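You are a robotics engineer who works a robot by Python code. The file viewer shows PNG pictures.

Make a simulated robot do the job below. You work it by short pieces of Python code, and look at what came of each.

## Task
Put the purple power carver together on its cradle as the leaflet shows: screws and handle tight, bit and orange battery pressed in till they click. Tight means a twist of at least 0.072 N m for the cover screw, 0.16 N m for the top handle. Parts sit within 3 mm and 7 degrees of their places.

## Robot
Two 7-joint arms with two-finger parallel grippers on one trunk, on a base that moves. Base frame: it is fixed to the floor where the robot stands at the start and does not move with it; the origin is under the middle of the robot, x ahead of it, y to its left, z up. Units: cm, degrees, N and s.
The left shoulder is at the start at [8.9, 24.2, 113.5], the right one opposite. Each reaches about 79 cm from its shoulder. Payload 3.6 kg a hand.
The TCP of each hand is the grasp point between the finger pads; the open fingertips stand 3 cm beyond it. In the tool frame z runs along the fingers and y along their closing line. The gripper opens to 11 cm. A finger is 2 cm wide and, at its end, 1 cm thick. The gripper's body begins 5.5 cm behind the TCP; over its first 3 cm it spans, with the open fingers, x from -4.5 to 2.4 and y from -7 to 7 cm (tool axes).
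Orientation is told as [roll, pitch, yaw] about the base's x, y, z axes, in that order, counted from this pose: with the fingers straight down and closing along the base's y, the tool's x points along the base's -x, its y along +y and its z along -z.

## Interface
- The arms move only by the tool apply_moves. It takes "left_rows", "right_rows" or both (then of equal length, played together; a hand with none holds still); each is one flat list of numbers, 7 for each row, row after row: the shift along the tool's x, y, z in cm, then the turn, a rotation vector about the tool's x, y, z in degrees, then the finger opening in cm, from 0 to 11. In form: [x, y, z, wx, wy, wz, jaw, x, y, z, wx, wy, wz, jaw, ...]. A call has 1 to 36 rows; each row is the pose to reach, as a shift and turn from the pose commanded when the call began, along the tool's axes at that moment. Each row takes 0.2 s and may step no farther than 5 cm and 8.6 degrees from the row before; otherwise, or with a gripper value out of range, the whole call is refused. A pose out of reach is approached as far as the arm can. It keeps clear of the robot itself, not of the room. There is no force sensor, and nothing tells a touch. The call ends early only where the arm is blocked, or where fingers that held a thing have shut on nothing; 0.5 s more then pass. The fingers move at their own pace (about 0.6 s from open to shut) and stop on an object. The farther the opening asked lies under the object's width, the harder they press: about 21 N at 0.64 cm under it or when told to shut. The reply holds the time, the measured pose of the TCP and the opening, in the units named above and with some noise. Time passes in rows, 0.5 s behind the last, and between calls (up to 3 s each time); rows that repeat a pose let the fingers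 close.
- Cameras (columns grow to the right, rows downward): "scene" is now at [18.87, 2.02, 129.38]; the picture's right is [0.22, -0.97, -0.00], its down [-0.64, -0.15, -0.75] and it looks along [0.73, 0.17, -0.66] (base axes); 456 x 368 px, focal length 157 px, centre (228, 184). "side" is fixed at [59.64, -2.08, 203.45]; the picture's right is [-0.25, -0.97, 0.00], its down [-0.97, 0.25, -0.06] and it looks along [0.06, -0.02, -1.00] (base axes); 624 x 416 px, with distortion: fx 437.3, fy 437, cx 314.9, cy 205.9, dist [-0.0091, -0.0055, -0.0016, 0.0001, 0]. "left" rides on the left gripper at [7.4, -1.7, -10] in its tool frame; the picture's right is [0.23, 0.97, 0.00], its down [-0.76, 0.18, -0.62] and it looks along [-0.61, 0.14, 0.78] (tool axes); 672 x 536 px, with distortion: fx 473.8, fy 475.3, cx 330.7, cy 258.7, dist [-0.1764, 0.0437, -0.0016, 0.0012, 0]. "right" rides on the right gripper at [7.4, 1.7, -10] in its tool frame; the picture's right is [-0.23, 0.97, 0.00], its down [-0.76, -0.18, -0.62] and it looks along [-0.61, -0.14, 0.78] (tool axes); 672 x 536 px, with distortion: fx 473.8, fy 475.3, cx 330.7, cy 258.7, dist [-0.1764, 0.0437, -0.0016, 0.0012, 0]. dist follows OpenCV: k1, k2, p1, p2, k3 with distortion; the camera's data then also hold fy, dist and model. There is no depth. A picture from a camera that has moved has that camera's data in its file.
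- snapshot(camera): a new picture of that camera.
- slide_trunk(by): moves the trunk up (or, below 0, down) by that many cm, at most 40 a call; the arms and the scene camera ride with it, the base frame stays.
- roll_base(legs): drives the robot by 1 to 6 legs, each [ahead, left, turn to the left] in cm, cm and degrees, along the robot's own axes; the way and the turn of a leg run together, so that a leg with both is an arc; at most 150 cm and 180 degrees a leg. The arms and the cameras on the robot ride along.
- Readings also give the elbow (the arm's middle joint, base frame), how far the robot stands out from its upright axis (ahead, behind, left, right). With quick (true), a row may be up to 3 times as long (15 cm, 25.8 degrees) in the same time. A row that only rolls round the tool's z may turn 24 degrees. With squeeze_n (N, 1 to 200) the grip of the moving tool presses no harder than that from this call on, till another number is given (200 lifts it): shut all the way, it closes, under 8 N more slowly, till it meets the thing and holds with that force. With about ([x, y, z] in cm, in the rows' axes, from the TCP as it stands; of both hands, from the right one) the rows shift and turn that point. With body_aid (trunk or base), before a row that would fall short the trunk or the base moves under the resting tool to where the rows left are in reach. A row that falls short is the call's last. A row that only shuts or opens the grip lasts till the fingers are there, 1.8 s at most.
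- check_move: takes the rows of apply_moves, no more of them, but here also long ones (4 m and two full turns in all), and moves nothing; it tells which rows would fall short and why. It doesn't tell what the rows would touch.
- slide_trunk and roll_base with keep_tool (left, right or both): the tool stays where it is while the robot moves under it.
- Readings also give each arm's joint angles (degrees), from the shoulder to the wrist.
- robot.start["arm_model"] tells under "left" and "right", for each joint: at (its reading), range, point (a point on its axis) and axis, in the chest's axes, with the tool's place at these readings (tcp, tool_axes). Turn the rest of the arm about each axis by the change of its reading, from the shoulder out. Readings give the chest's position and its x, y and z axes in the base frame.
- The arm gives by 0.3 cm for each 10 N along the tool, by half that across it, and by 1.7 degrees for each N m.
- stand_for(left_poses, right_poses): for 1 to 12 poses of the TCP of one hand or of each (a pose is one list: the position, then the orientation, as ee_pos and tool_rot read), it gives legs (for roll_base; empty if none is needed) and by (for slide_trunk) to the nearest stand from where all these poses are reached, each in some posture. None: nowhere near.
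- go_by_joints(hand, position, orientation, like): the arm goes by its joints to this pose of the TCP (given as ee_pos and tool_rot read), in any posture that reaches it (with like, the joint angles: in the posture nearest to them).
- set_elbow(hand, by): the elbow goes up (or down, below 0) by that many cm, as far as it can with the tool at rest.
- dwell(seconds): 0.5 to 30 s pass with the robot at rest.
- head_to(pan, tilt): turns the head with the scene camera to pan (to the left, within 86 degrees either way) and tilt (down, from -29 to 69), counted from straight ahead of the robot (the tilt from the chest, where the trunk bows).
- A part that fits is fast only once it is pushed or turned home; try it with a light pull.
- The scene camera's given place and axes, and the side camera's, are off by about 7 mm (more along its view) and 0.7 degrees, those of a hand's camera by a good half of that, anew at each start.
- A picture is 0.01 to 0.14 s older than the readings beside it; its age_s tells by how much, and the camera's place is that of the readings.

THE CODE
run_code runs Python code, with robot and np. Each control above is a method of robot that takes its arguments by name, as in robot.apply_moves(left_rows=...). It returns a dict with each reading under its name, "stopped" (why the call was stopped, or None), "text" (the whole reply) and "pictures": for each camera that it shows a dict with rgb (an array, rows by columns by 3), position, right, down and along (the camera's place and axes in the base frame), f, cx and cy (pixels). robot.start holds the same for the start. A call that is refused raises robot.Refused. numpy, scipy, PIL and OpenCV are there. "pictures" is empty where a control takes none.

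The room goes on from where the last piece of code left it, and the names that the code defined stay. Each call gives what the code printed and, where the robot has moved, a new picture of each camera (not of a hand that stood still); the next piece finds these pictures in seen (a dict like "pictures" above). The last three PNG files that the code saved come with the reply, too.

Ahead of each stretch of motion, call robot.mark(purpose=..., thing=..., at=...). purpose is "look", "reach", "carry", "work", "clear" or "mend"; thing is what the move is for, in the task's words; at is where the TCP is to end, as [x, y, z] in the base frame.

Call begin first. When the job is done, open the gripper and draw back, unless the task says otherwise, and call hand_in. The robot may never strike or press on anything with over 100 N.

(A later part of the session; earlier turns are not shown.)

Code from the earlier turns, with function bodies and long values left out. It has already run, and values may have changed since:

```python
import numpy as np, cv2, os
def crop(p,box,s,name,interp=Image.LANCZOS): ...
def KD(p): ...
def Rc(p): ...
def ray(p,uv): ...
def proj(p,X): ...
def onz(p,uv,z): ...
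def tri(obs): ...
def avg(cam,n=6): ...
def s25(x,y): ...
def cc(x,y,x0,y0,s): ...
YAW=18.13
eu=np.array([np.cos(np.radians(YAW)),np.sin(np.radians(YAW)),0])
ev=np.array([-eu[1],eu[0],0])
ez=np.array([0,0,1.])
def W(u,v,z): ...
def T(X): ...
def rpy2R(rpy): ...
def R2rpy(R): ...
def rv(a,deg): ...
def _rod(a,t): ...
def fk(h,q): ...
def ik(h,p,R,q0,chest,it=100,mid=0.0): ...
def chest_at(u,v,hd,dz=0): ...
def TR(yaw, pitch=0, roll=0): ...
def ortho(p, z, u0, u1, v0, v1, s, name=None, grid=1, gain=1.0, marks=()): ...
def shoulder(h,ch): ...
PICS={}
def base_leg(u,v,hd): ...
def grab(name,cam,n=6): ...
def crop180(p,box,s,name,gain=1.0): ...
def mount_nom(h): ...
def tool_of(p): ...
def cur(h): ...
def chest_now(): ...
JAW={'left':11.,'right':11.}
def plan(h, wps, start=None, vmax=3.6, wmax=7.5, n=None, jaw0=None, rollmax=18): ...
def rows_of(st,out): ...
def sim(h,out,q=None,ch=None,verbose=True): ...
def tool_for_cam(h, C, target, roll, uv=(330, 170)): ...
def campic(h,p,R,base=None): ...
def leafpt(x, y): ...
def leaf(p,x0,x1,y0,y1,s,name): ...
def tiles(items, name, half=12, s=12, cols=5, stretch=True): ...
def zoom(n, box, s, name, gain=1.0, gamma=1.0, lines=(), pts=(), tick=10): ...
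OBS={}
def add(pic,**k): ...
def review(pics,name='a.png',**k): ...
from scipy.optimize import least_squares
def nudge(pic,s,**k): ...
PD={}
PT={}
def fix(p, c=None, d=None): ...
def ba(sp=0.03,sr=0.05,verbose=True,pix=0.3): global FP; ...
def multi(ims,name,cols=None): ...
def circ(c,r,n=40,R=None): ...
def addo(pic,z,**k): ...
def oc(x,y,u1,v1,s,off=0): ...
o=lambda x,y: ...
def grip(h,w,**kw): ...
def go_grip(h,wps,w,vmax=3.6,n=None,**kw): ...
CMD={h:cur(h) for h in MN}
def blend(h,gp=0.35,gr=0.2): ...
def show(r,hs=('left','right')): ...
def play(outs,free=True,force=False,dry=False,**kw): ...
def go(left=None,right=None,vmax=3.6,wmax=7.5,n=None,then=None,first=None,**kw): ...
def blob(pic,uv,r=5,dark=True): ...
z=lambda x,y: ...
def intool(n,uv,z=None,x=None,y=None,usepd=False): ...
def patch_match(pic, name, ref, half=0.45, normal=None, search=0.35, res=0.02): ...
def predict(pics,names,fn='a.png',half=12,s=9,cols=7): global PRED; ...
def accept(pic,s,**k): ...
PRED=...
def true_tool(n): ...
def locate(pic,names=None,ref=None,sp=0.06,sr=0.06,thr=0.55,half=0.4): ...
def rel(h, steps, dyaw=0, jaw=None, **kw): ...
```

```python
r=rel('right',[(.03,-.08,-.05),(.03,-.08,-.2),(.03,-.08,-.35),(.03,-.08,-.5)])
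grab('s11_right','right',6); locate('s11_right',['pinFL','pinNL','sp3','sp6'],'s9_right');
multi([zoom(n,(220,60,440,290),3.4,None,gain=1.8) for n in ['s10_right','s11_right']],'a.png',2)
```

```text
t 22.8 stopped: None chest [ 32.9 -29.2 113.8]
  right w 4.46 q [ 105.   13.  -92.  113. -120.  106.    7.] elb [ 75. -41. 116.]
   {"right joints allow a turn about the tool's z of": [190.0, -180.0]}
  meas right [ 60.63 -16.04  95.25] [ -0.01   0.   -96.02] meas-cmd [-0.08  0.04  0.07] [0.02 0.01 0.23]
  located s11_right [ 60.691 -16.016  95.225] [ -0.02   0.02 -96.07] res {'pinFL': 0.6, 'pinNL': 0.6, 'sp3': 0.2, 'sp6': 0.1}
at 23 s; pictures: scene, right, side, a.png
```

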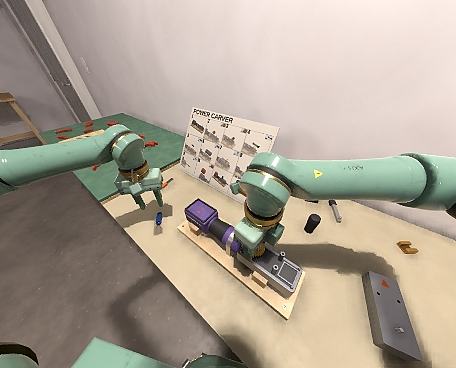

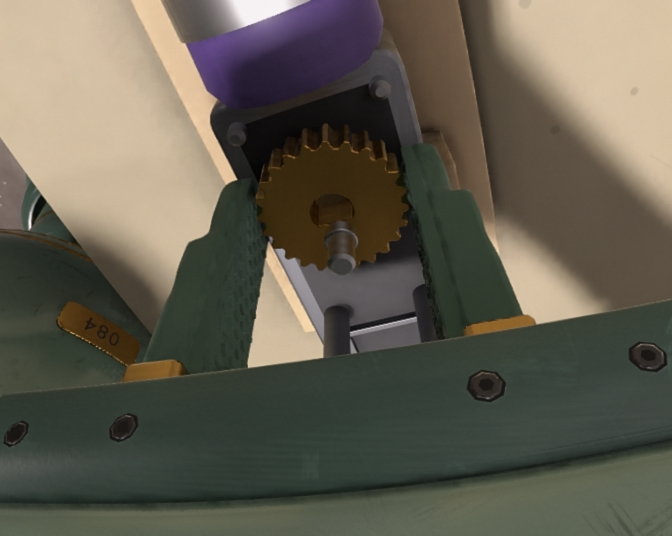

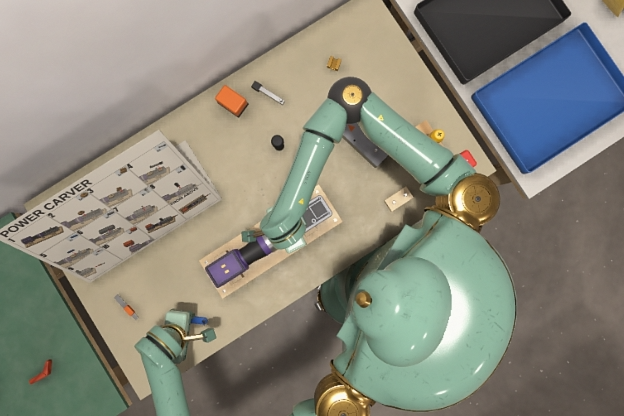

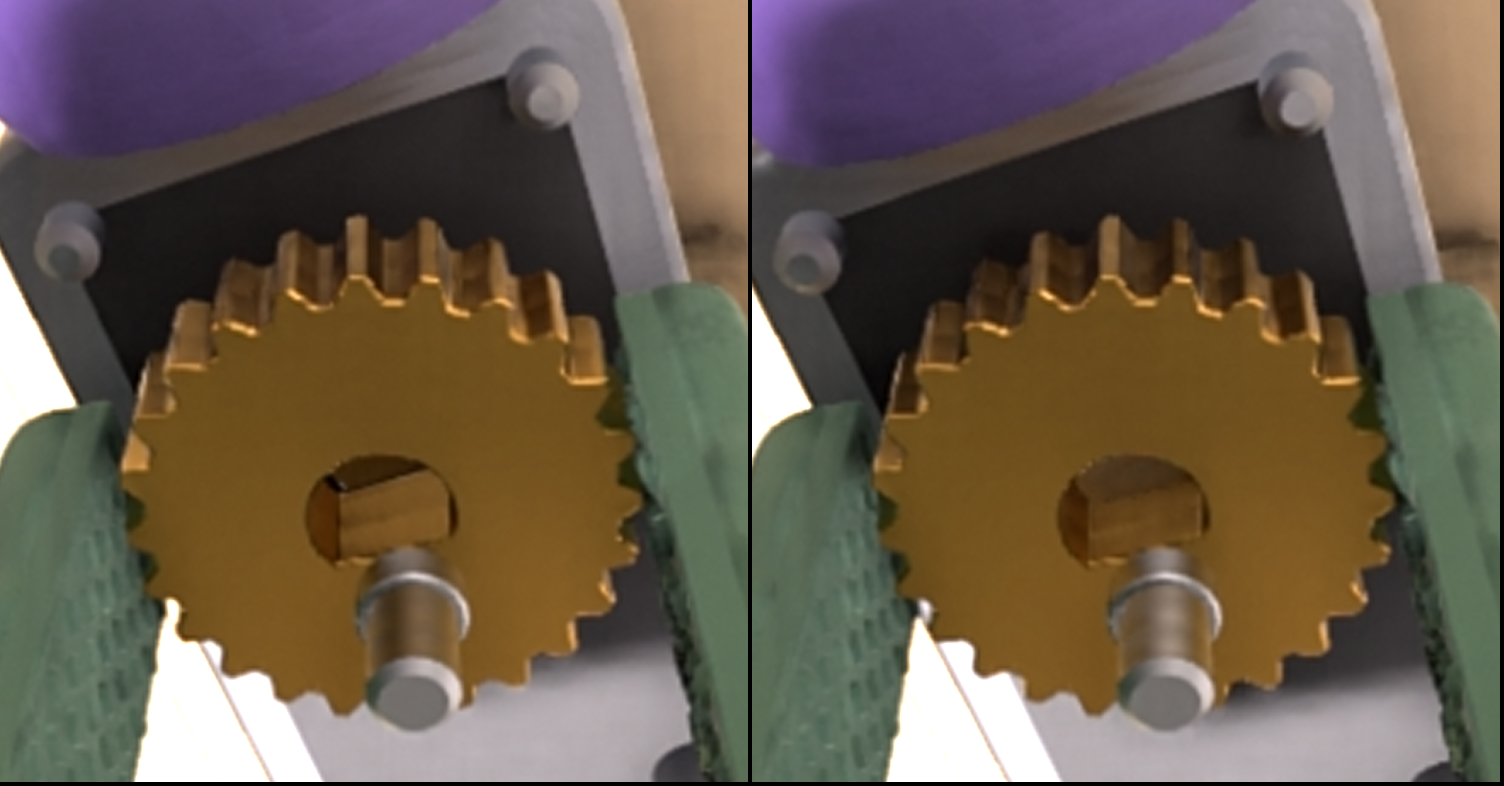

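```python
r=rel('right',[(0.01,0,-.25),(0.01,0,-.5),(0.01,0,-.7),(0.01,0,-.85)])
grab('s12_right','right',6); locate('s12_right',['pinFL','pinNL','sp3','sp6'],'s9_right');
multi([zoom(n,(220,60,440,290),3.4,None,gain=1.8) for n in ['s11_right','s12_right']],'a.png',2)
multi([ortho(fix(n),z,90,96,-53.5,-47.5,120) for n,z in [('s1_right',85.5),('s0_side',85.5),('s1_right',83.95),('s0_side',83.95)]],'b.png',2)
```

```text
t 23.7 stopped: None chest [ 32.9 -29.2 113.8]
  right w 4.46 q [ 104.   13.  -93.  113. -121.  105.    8.] elb [ 75. -41. 115.]
   {"right joints allow a turn about the tool's z of": [190.0, -180.0]}
  meas right [ 60.75 -16.08  94.46] [ -0.02  -0.07 -96.03] meas-cmd [ 0.03 -0.01  0.13] [-0.05  0.03  0.22]
  located s12_right [ 60.712 -16.024  94.498] [ -0.08  -0.03 -96.06] res {'pinFL': 0.6, 'pinNL': 0.5, 'sp3': 0.2, 'sp6': 0.1}
at 24 s; pictures: scene, right, side, a.png, b.png
```

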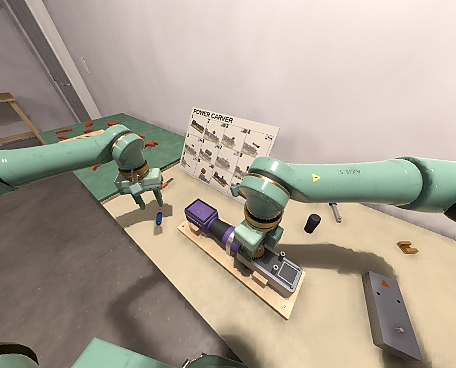

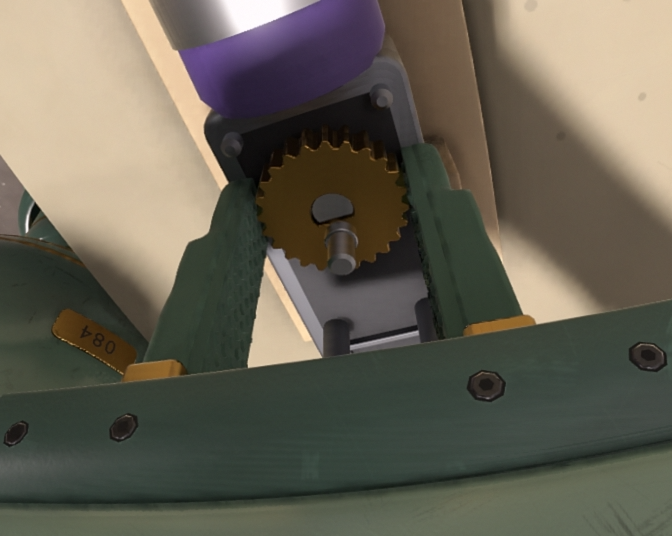

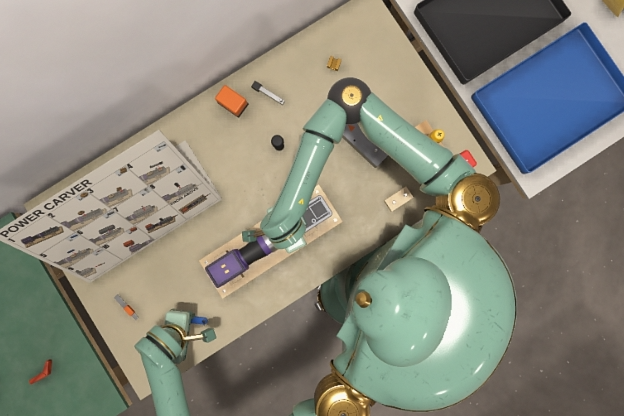

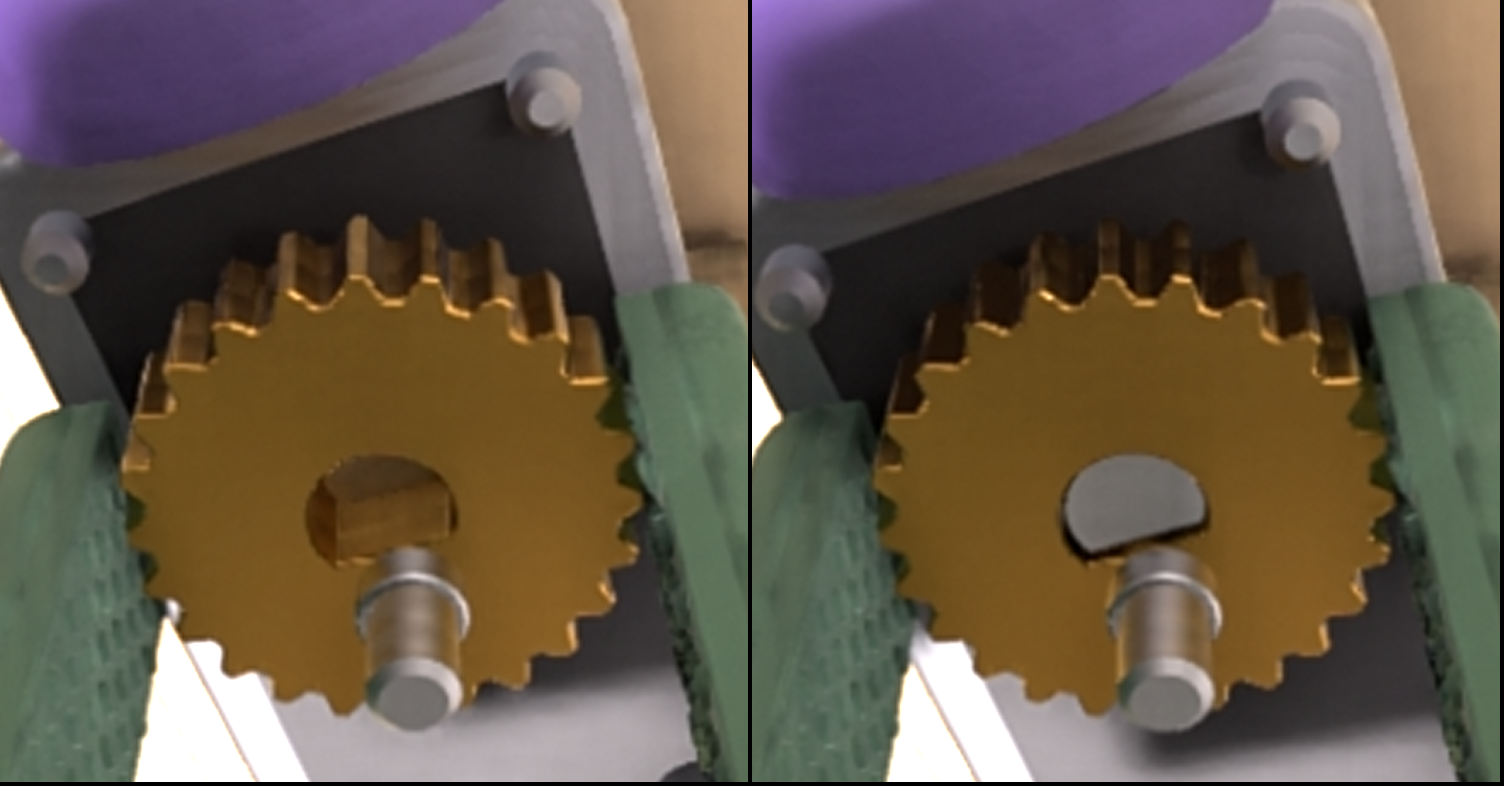

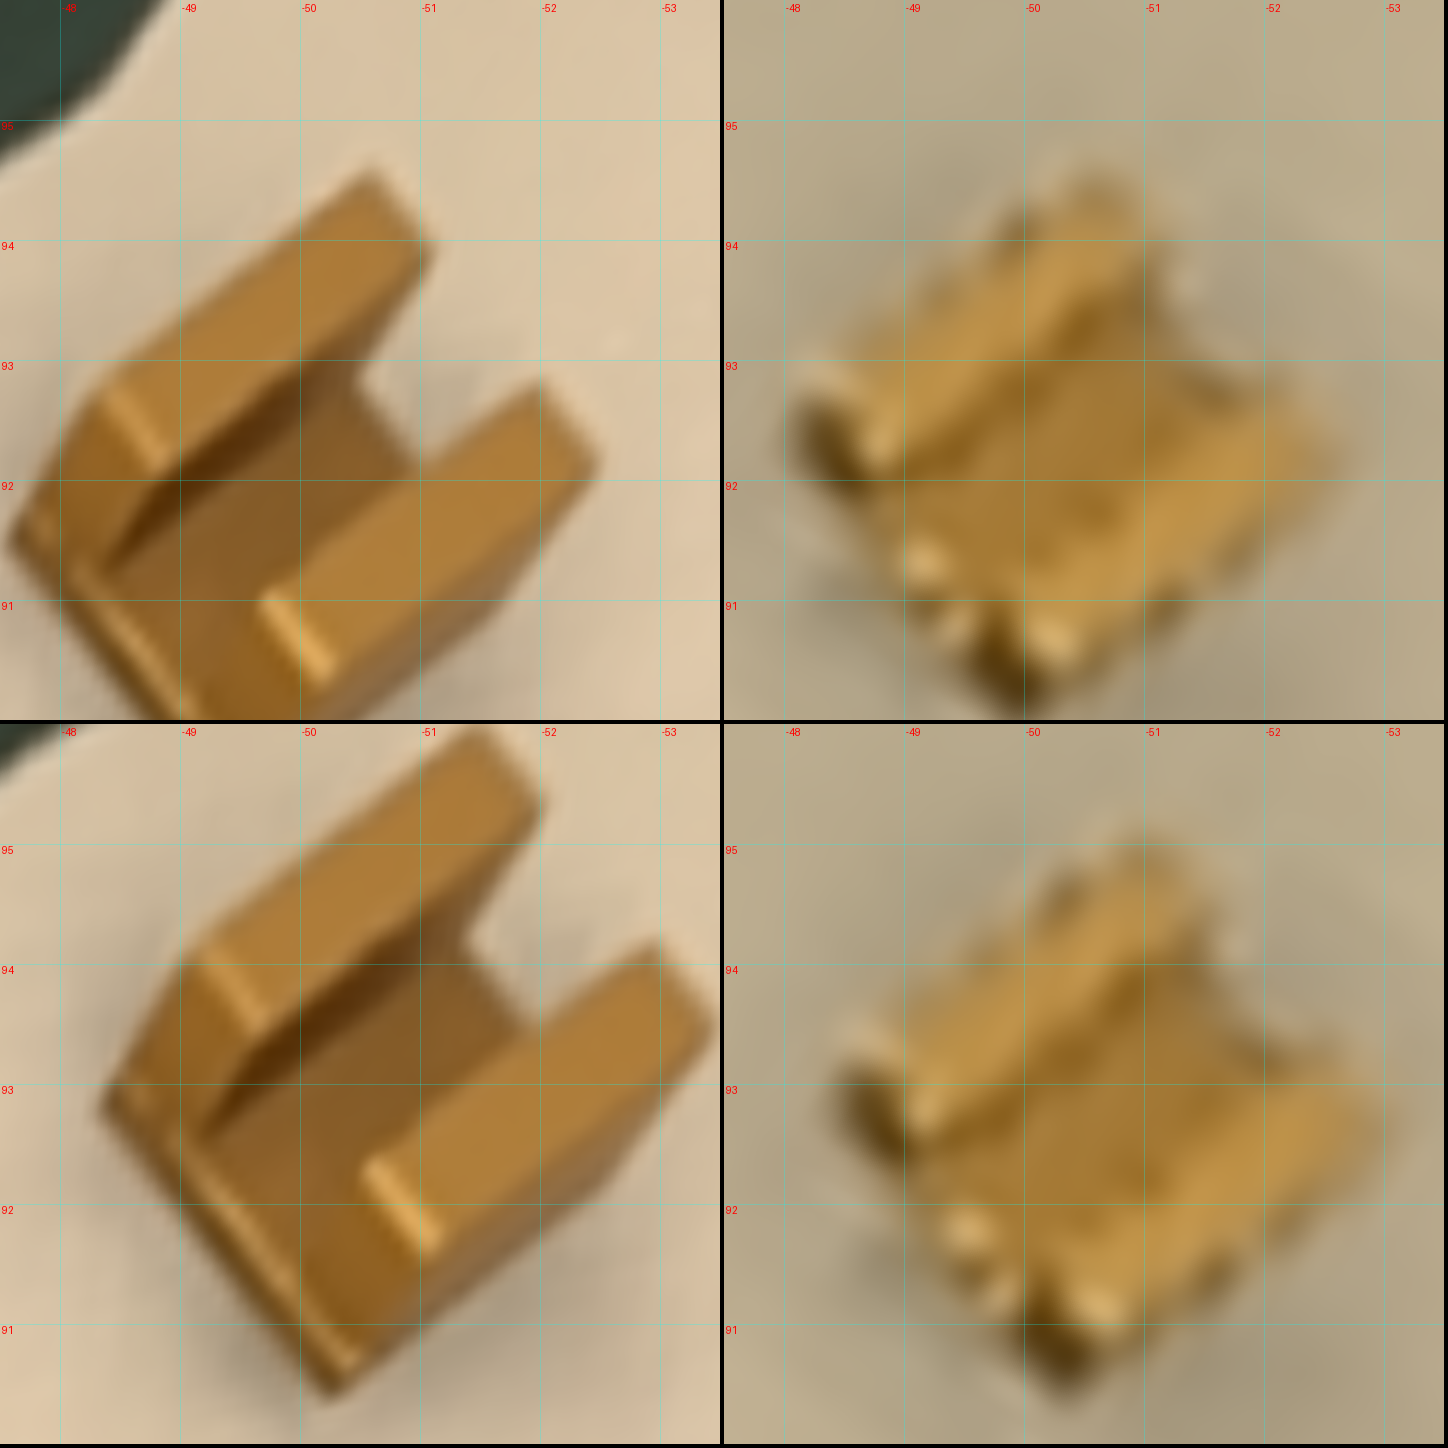

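```python
pr=W(62.5,-18.5,101.5)
robot.mark(purpose='clear',thing='gear',at=list(pr))
r=go(right=[(W(60.75,-16.1,97.5),TR(-96),5.8),(pr,TR(-92),5.8)],first={'right':5.8},vmax=2.6)
grab('s13_right','right',8)
predict(['s13_right'],['pinFL','pinNL','bossN','bossF','pinFR','pinNR','pkNL','pkFL','pkNR','pkFR','sp3','sp6','sp5','sp1'],'a.png',half=12,s=9,cols=7)
zoom('s13_right',(150,0,450,300),4,'b.png')
```

```text
t 25.6 stopped: None chest [ 32.9 -29.2 113.8]
  right w 5.83 q [ 113.   19.  -88.  116. -113.  110.   -2.] elb [ 75. -45. 120.]
   {"right joints allow a turn about the tool's z of": [200.0, -170.0]}
  meas right [ 62.35 -18.55 101.57] [  0.1    0.36 -92.2 ] meas-cmd [-0.15 -0.05  0.07] [ 0.36 -0.12 -0.2 ]
at 26 s; pictures: scene, right, side, a.png, b.png
```

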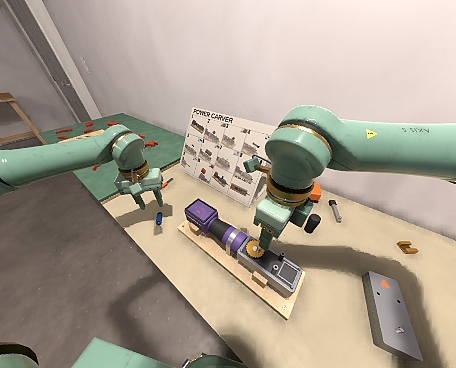

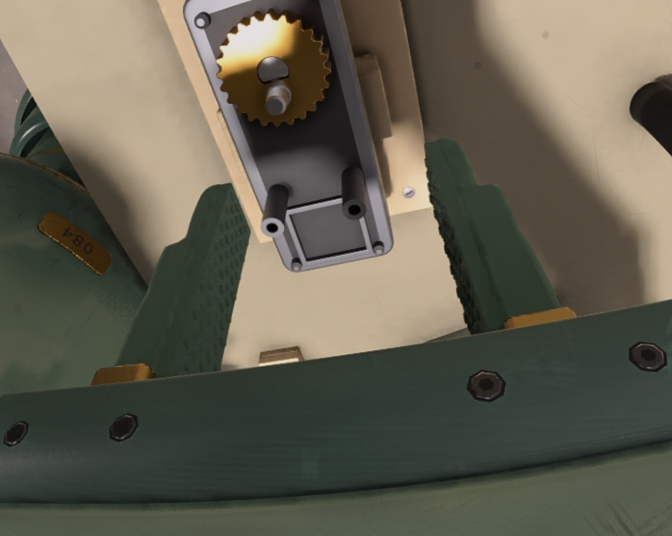

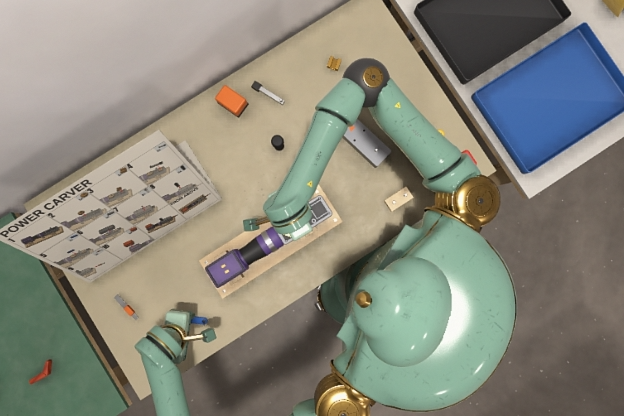

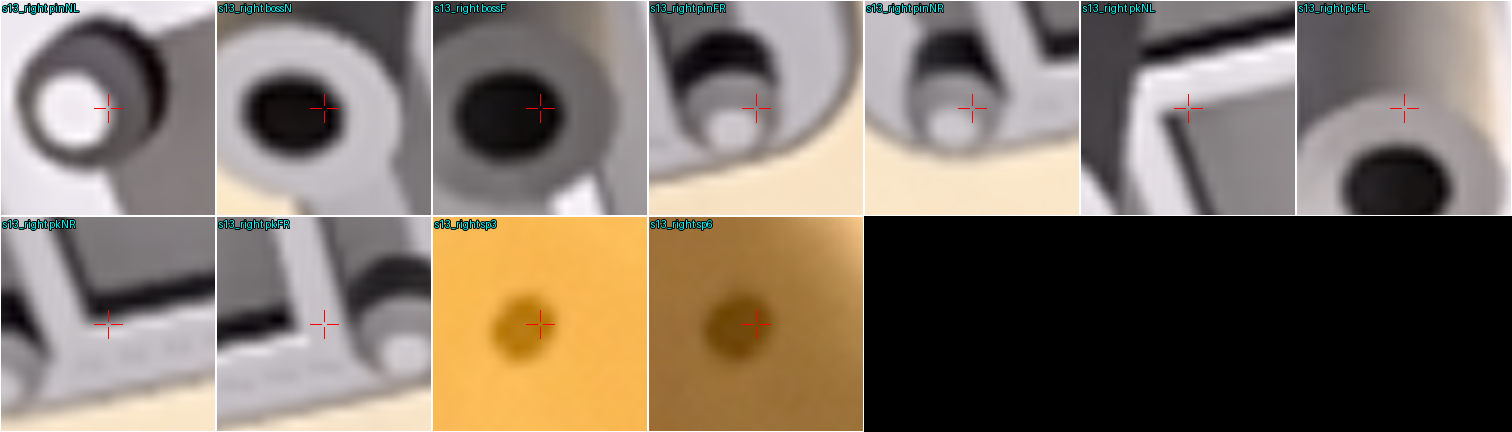

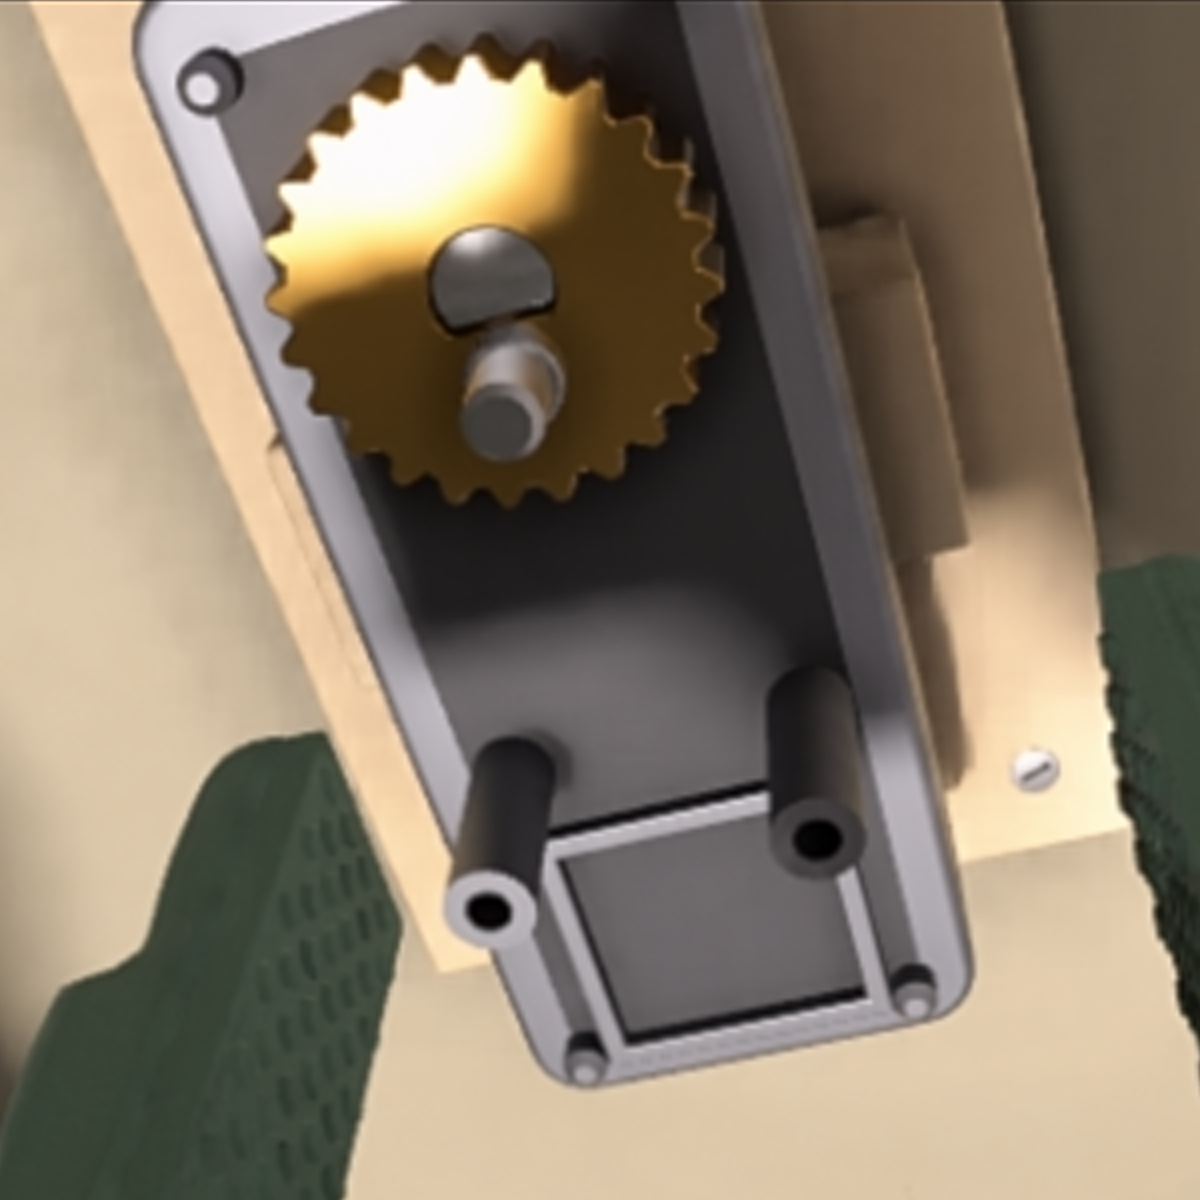

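```python
accept('s13_right',9,pinNL=(-35,1),bossN=(-30,7),bossF=(-31,7),pinFR=(-24,21),pinNR=(-20,18),pkNL=(-31,7),pkNR=(-22,1),pkFR=(-25,8),sp3=(-17,3),sp6=(-17,3))
nudge('s5_right',12,pinFR=(0,12),pinNR=(0,8))
pr=W(92.5,-50.42,89.5)
robot.mark(purpose='reach',thing='guide',at=list(W(92.5,-50.42,87.2)))
r=go(right=[(W(78,-36,100.5),TR(-70),5.4),(W(91.5,-49.4,94),TR(-52),5),(pr,TR(-51),5)])
grab('s14_right','right',8)
multi([ortho(fix('s14_right'),z,89.3,95.7,-53.7,-47.3,120,gain=1.4) for z in [85.45,83.95]],'a.png',2)
```

```text
t 30.0 stopped: None chest [ 32.9 -29.3 113.8]
  right w 4.94 q [ 109.   65. -109.   86. -114.   93. -112.] elb [ 70. -68. 114.]
   {"right joints allow a turn about the tool's z of": [290.0, -60.0]}
  meas right [ 92.46 -50.23  89.49] [  0.04  -0.02 -51.03] meas-cmd [-0.04  0.19 -0.01] [ 0.01 -0.05 -0.03]
at 30 s; pictures: scene, right, side, a.png
```

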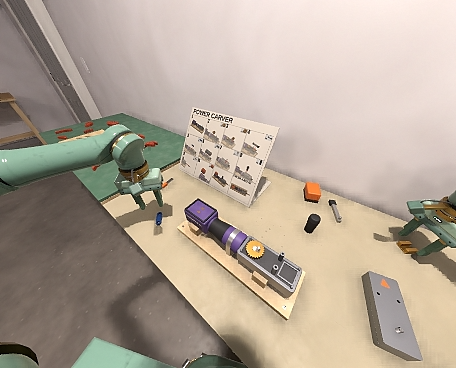

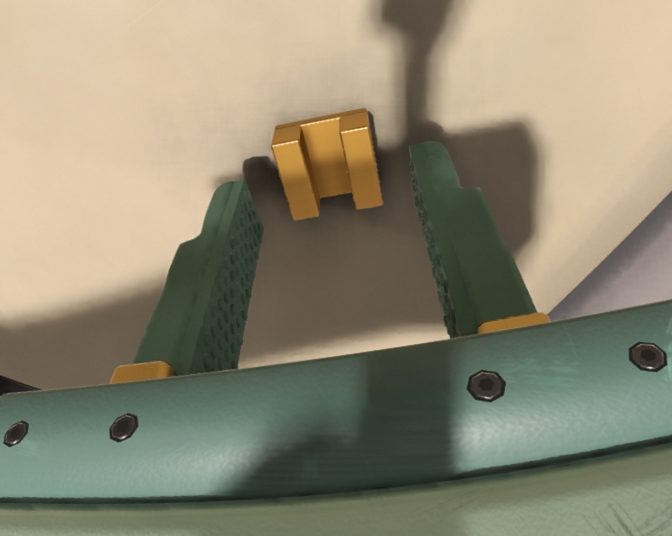

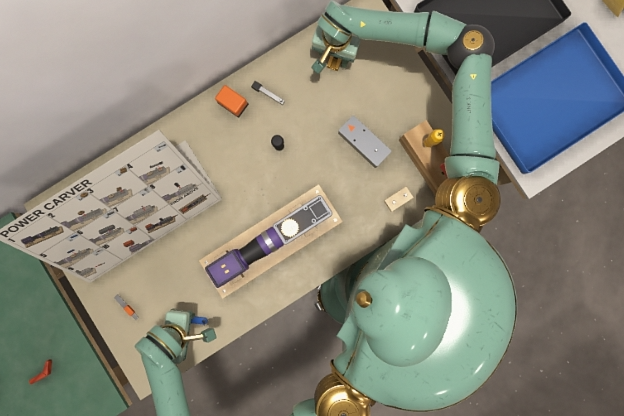

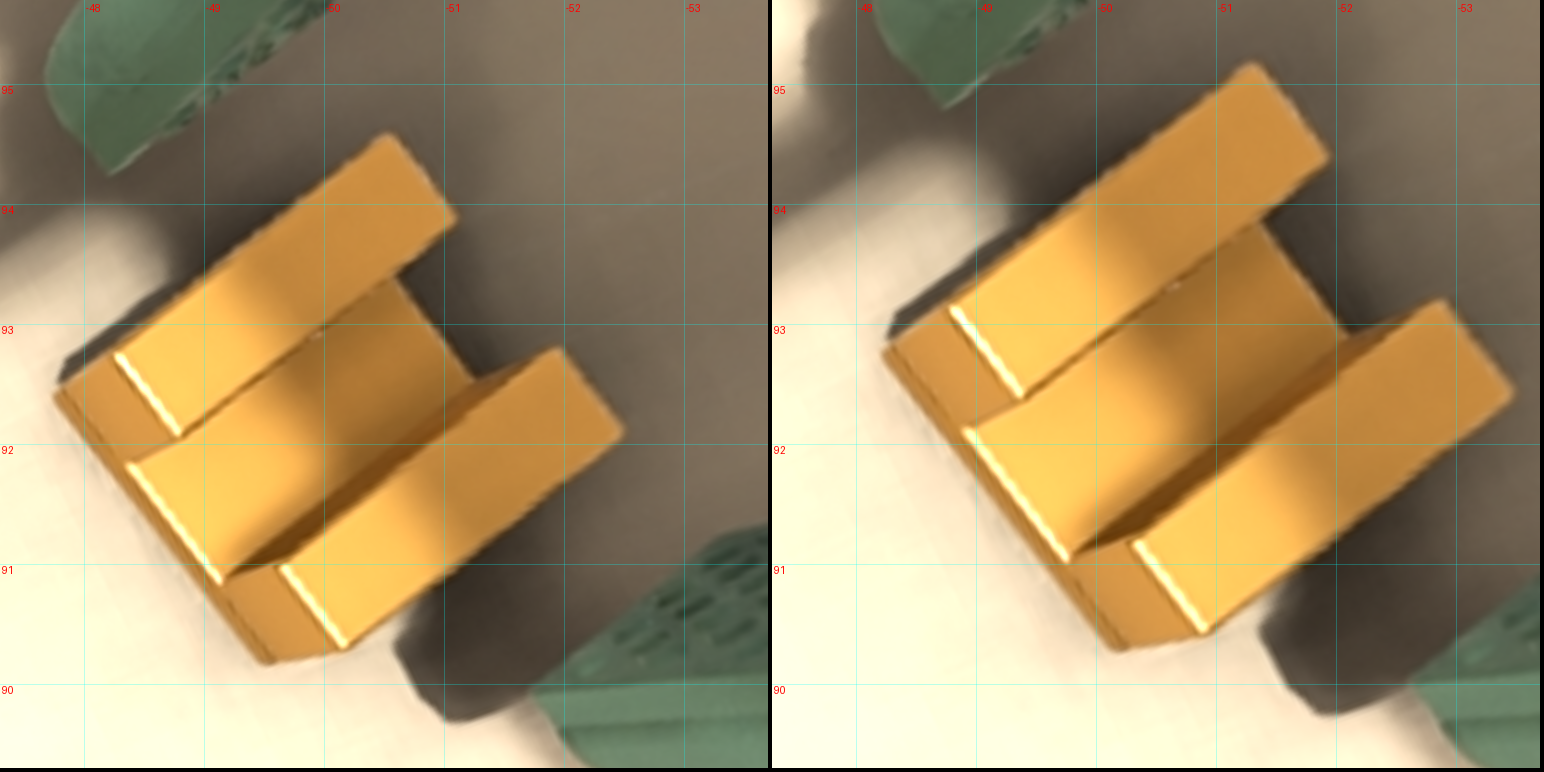

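```python
o=lambda x,y:oc(x,y,95.7,-47.3,120)
addo('s14_right',85.45,gd1=o(390,129),gd2=o(626,433),gd3=o(345,651),gd4=o(112,353))
o=lambda x,y:oc(x,y,96,-47.5,120)
addo('s1_right',85.5,gd1=o(372,165),gd2=o(605,462))
pr=W(92.46,-50.44,87.15)
r=go(right=[(pr,TR(-51.8))],vmax=1.5,then={'right':0})
grab('s15_right','right',8)
ba(sp=0.07,sr=0.06,verbose=[k for k in PT if k[:2] in('pk','pi','bo','gd')]+['gd1','gd2','sp3'])
multi([ortho(fix('s15_right'),z,89.3,95.7,-53.7,-47.3,120,gain=1.4) for z in [85.45,83.95]],'a.png',2)
multi([ortho(fix(n),91.75,58,63.5,-27.5,-22,130,gain=1.2) for n in ['s5_right','s13_right','s0_right','s1_left']],'b.png',2)
```

```text
t 32.1 stopped: None chest [ 32.9 -29.3 113.8]
  right w 3.15 q [ 105.   64. -109.   85. -113.   89. -109.] elb [ 71. -68. 113.]
   {"right joints allow a turn about the tool's z of": [290.0, -60.0]}
  meas right [ 92.49 -50.37  87.09] [ -0.19   0.04 -51.75] meas-cmd [ 0.03  0.07 -0.06] [-0.08  0.17  0.05]
cost 114.43217204610035 n 194 finger [0.965 3.004 0.097] [0.007 0.049 0.013]
left [-0.112  0.425 -0.249 -0.157 -0.386 -0.335] [0.029 0.043 0.059 0.107 0.094 0.076]
right [ 0.004 -0.156  0.06  -0.438  0.016 -0.39 ] [0.024 0.038 0.058 0.086 0.081 0.055]
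side [0.101 0.099 0.848 0.091 0.068 0.353] [0.393 0.375 0.174 0.184 0.193 0.087]
big {('s0_right', 'pinNR'): array([-0.3,  1.1]), ('s0_left', 'Af'): array([0.1, 0.9]), ('s3_right', 'Bn'): array([1.1, 0.2]), ('s3_left', 'Bf'): array([-0.3, -0.8])}
bossF [ 62.53 -22.09  94.4 ] [0.03 0.04 0.07]
bossN [ 58.82 -22.07  94.39] [0.03 0.04 0.07]
gd1 [ 94.59 -50.56  85.53] [0.17 0.09 0.22]
gd2 [ 92.06 -52.47  85.61] [0.13 0.09 0.17]
pinFL [ 62.95 -13.54  92.  ] [0.03 0.03 0.07]
pinFR [ 62.9  -26.42  91.99] [0.03 0.05 0.08]
pinNL [ 58.48 -13.52  92.04] [0.03 0.03 0.07]
pinNR [ 58.38 -26.44  91.93] [0.03 0.05 0.08]
pkFL [ 62.23 -23.24  91.83] [0.08 0.04 0.12]
pkFR [ 62.31 -26.34  91.71] [0.03 0.05 0.08]
pkNL [ 59.01 -23.23  91.74] [0.03 0.04 0.08]
pkNR [ 58.98 -26.31  91.75] [0.03 0.05 0.08]
sp3 [ 74.66 -19.86  83.96] [0.03 0.03 0.08]
at 32 s; pictures: scene, right, side, a.png, b.png
```

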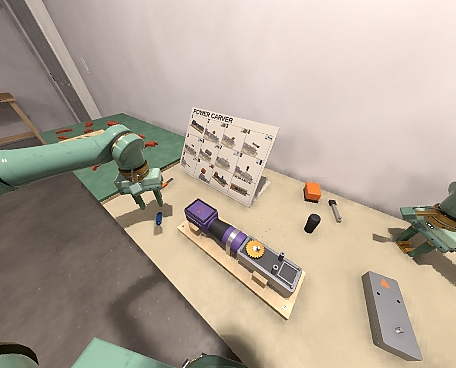

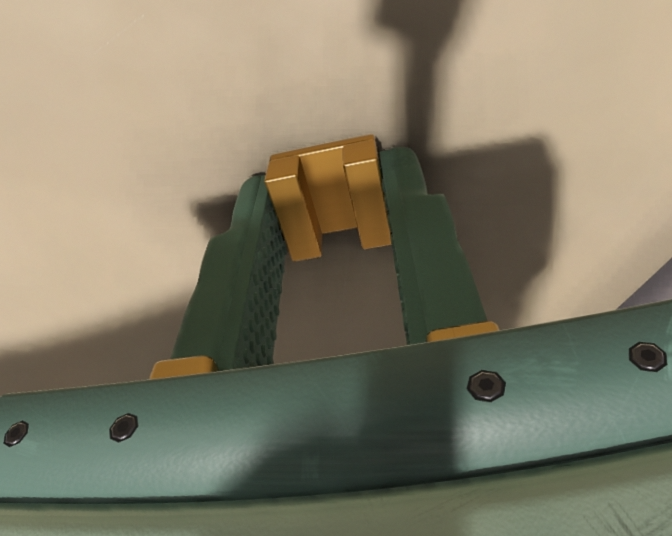

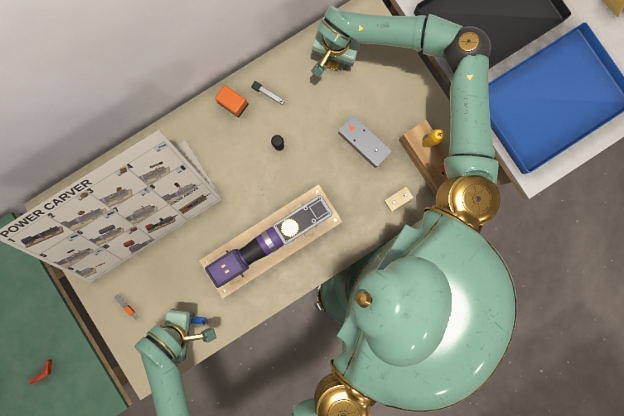

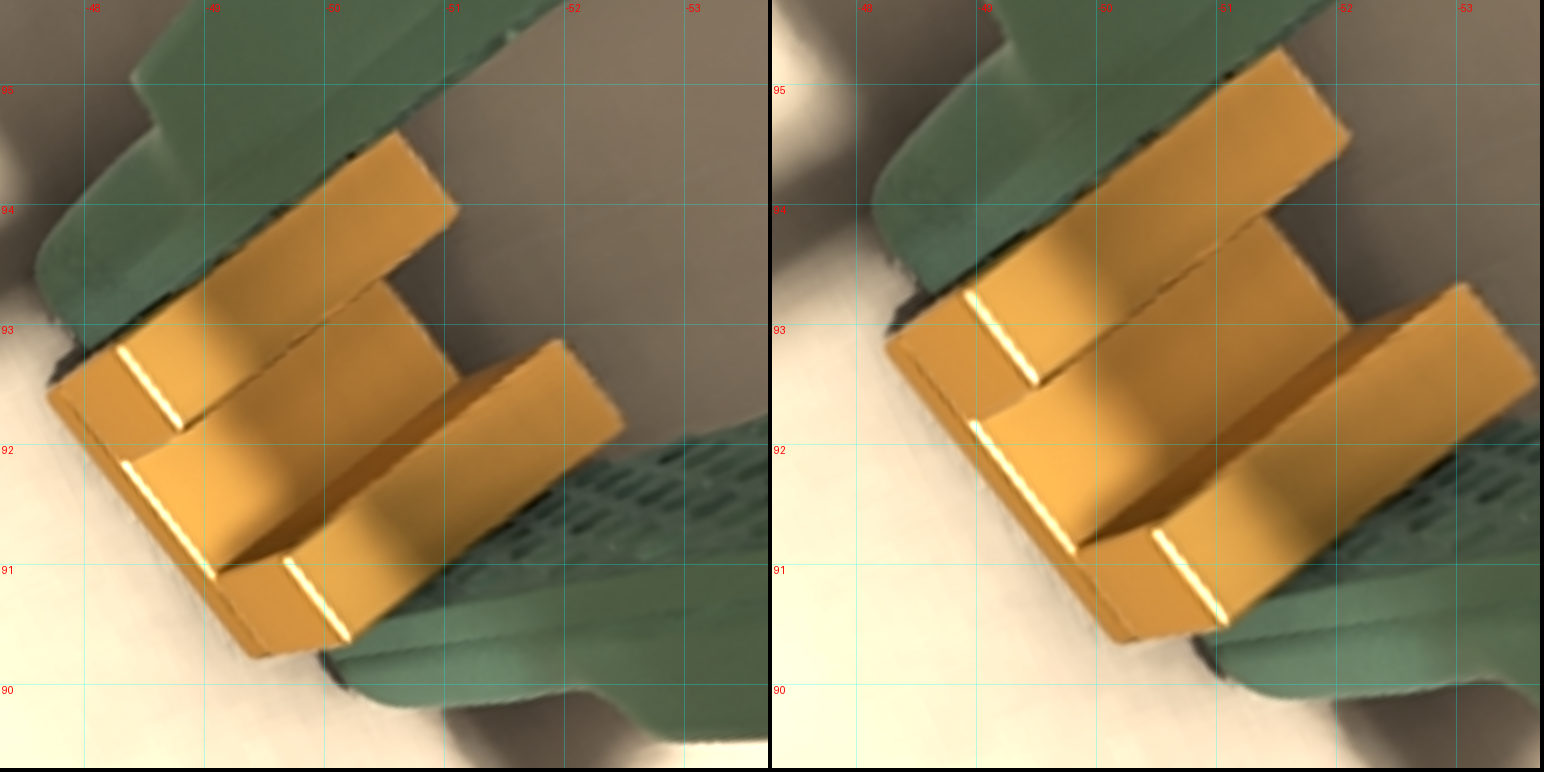

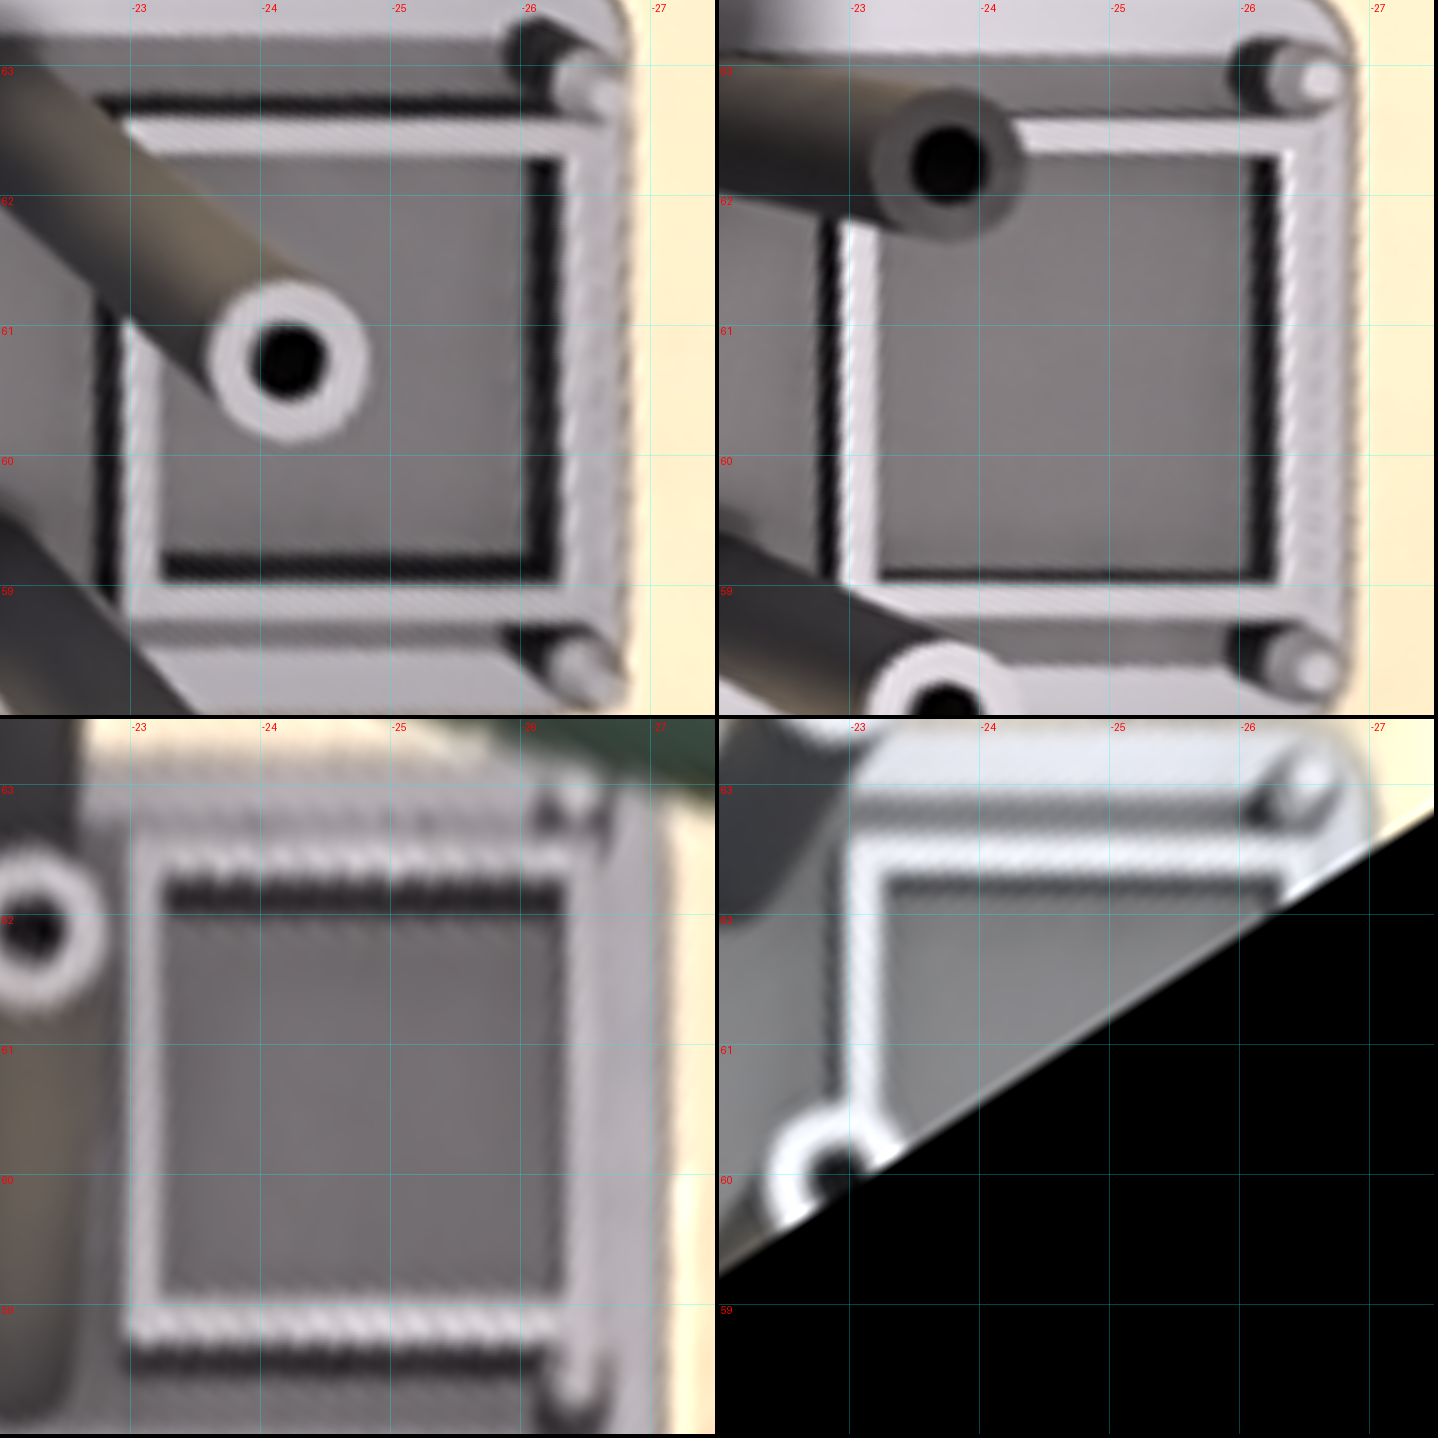

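```python
t,R=true_tool('s15_right')
o=lambda x,y:oc(x,y,95.7,-47.3,120)
GD=np.array([R.T@(W(*o(*c),z)-t) for z in (85.45,83.95) for c in [(397,127),(626,426),(349,644),(114,345)]]);print(GD,GD.mean(0))
pr=W(60.655,-24.75,95.4)
robot.mark(purpose='carry',thing='guide',at=list(W(60.655,-24.75,94.75)))
r=go(right=[(W(91,-49,92),TR(-54)),(W(78,-39,97.5),TR(-70)),(W(62,-26.3,98),TR(-89)),(W(60.655,-24.75,96.3),TR(-90.2)),(pr,TR(-90.2))],vmax=2.4)
grab('s16_right','right',8)
predict(['s16_right'],['pinNL','bossN','bossF','pinFR','pinNR','pkNL','pkFL','pkNR','pkFR','sp3','sp6','scr1'],'a.png',half=15,s=8,cols=6)
zoom('s16_right',(170,20,490,330),4,'b.png',gain=1.4)
```

```text
[[-1.517  1.55   1.634]
 [-1.473 -1.588  1.644]
 [ 1.465 -1.585  1.646]
 [ 1.46   1.584  1.636]
 [-1.518  1.555  3.134]
 [-1.474 -1.583  3.144]
 [ 1.464 -1.58   3.146]
 [ 1.459  1.589  3.136]] [-0.017 -0.007  2.39 ]
t 37.1 stopped: None chest [ 32.9 -29.3 113.8]
  right w 3.15 q [ 106.   28.  -93.  131. -120.  105.    5.] elb [ 76. -49. 116.]
   {"right joints allow a turn about the tool's z of": [200.0, -180.0]}
  meas right [ 60.76 -24.75  95.42] [  0.02   0.03 -89.89] meas-cmd [ 0.11 -0.    0.02] [ 0.03 -0.02  0.31]
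at 37 s; pictures: scene, right, side, a.png, b.png
```

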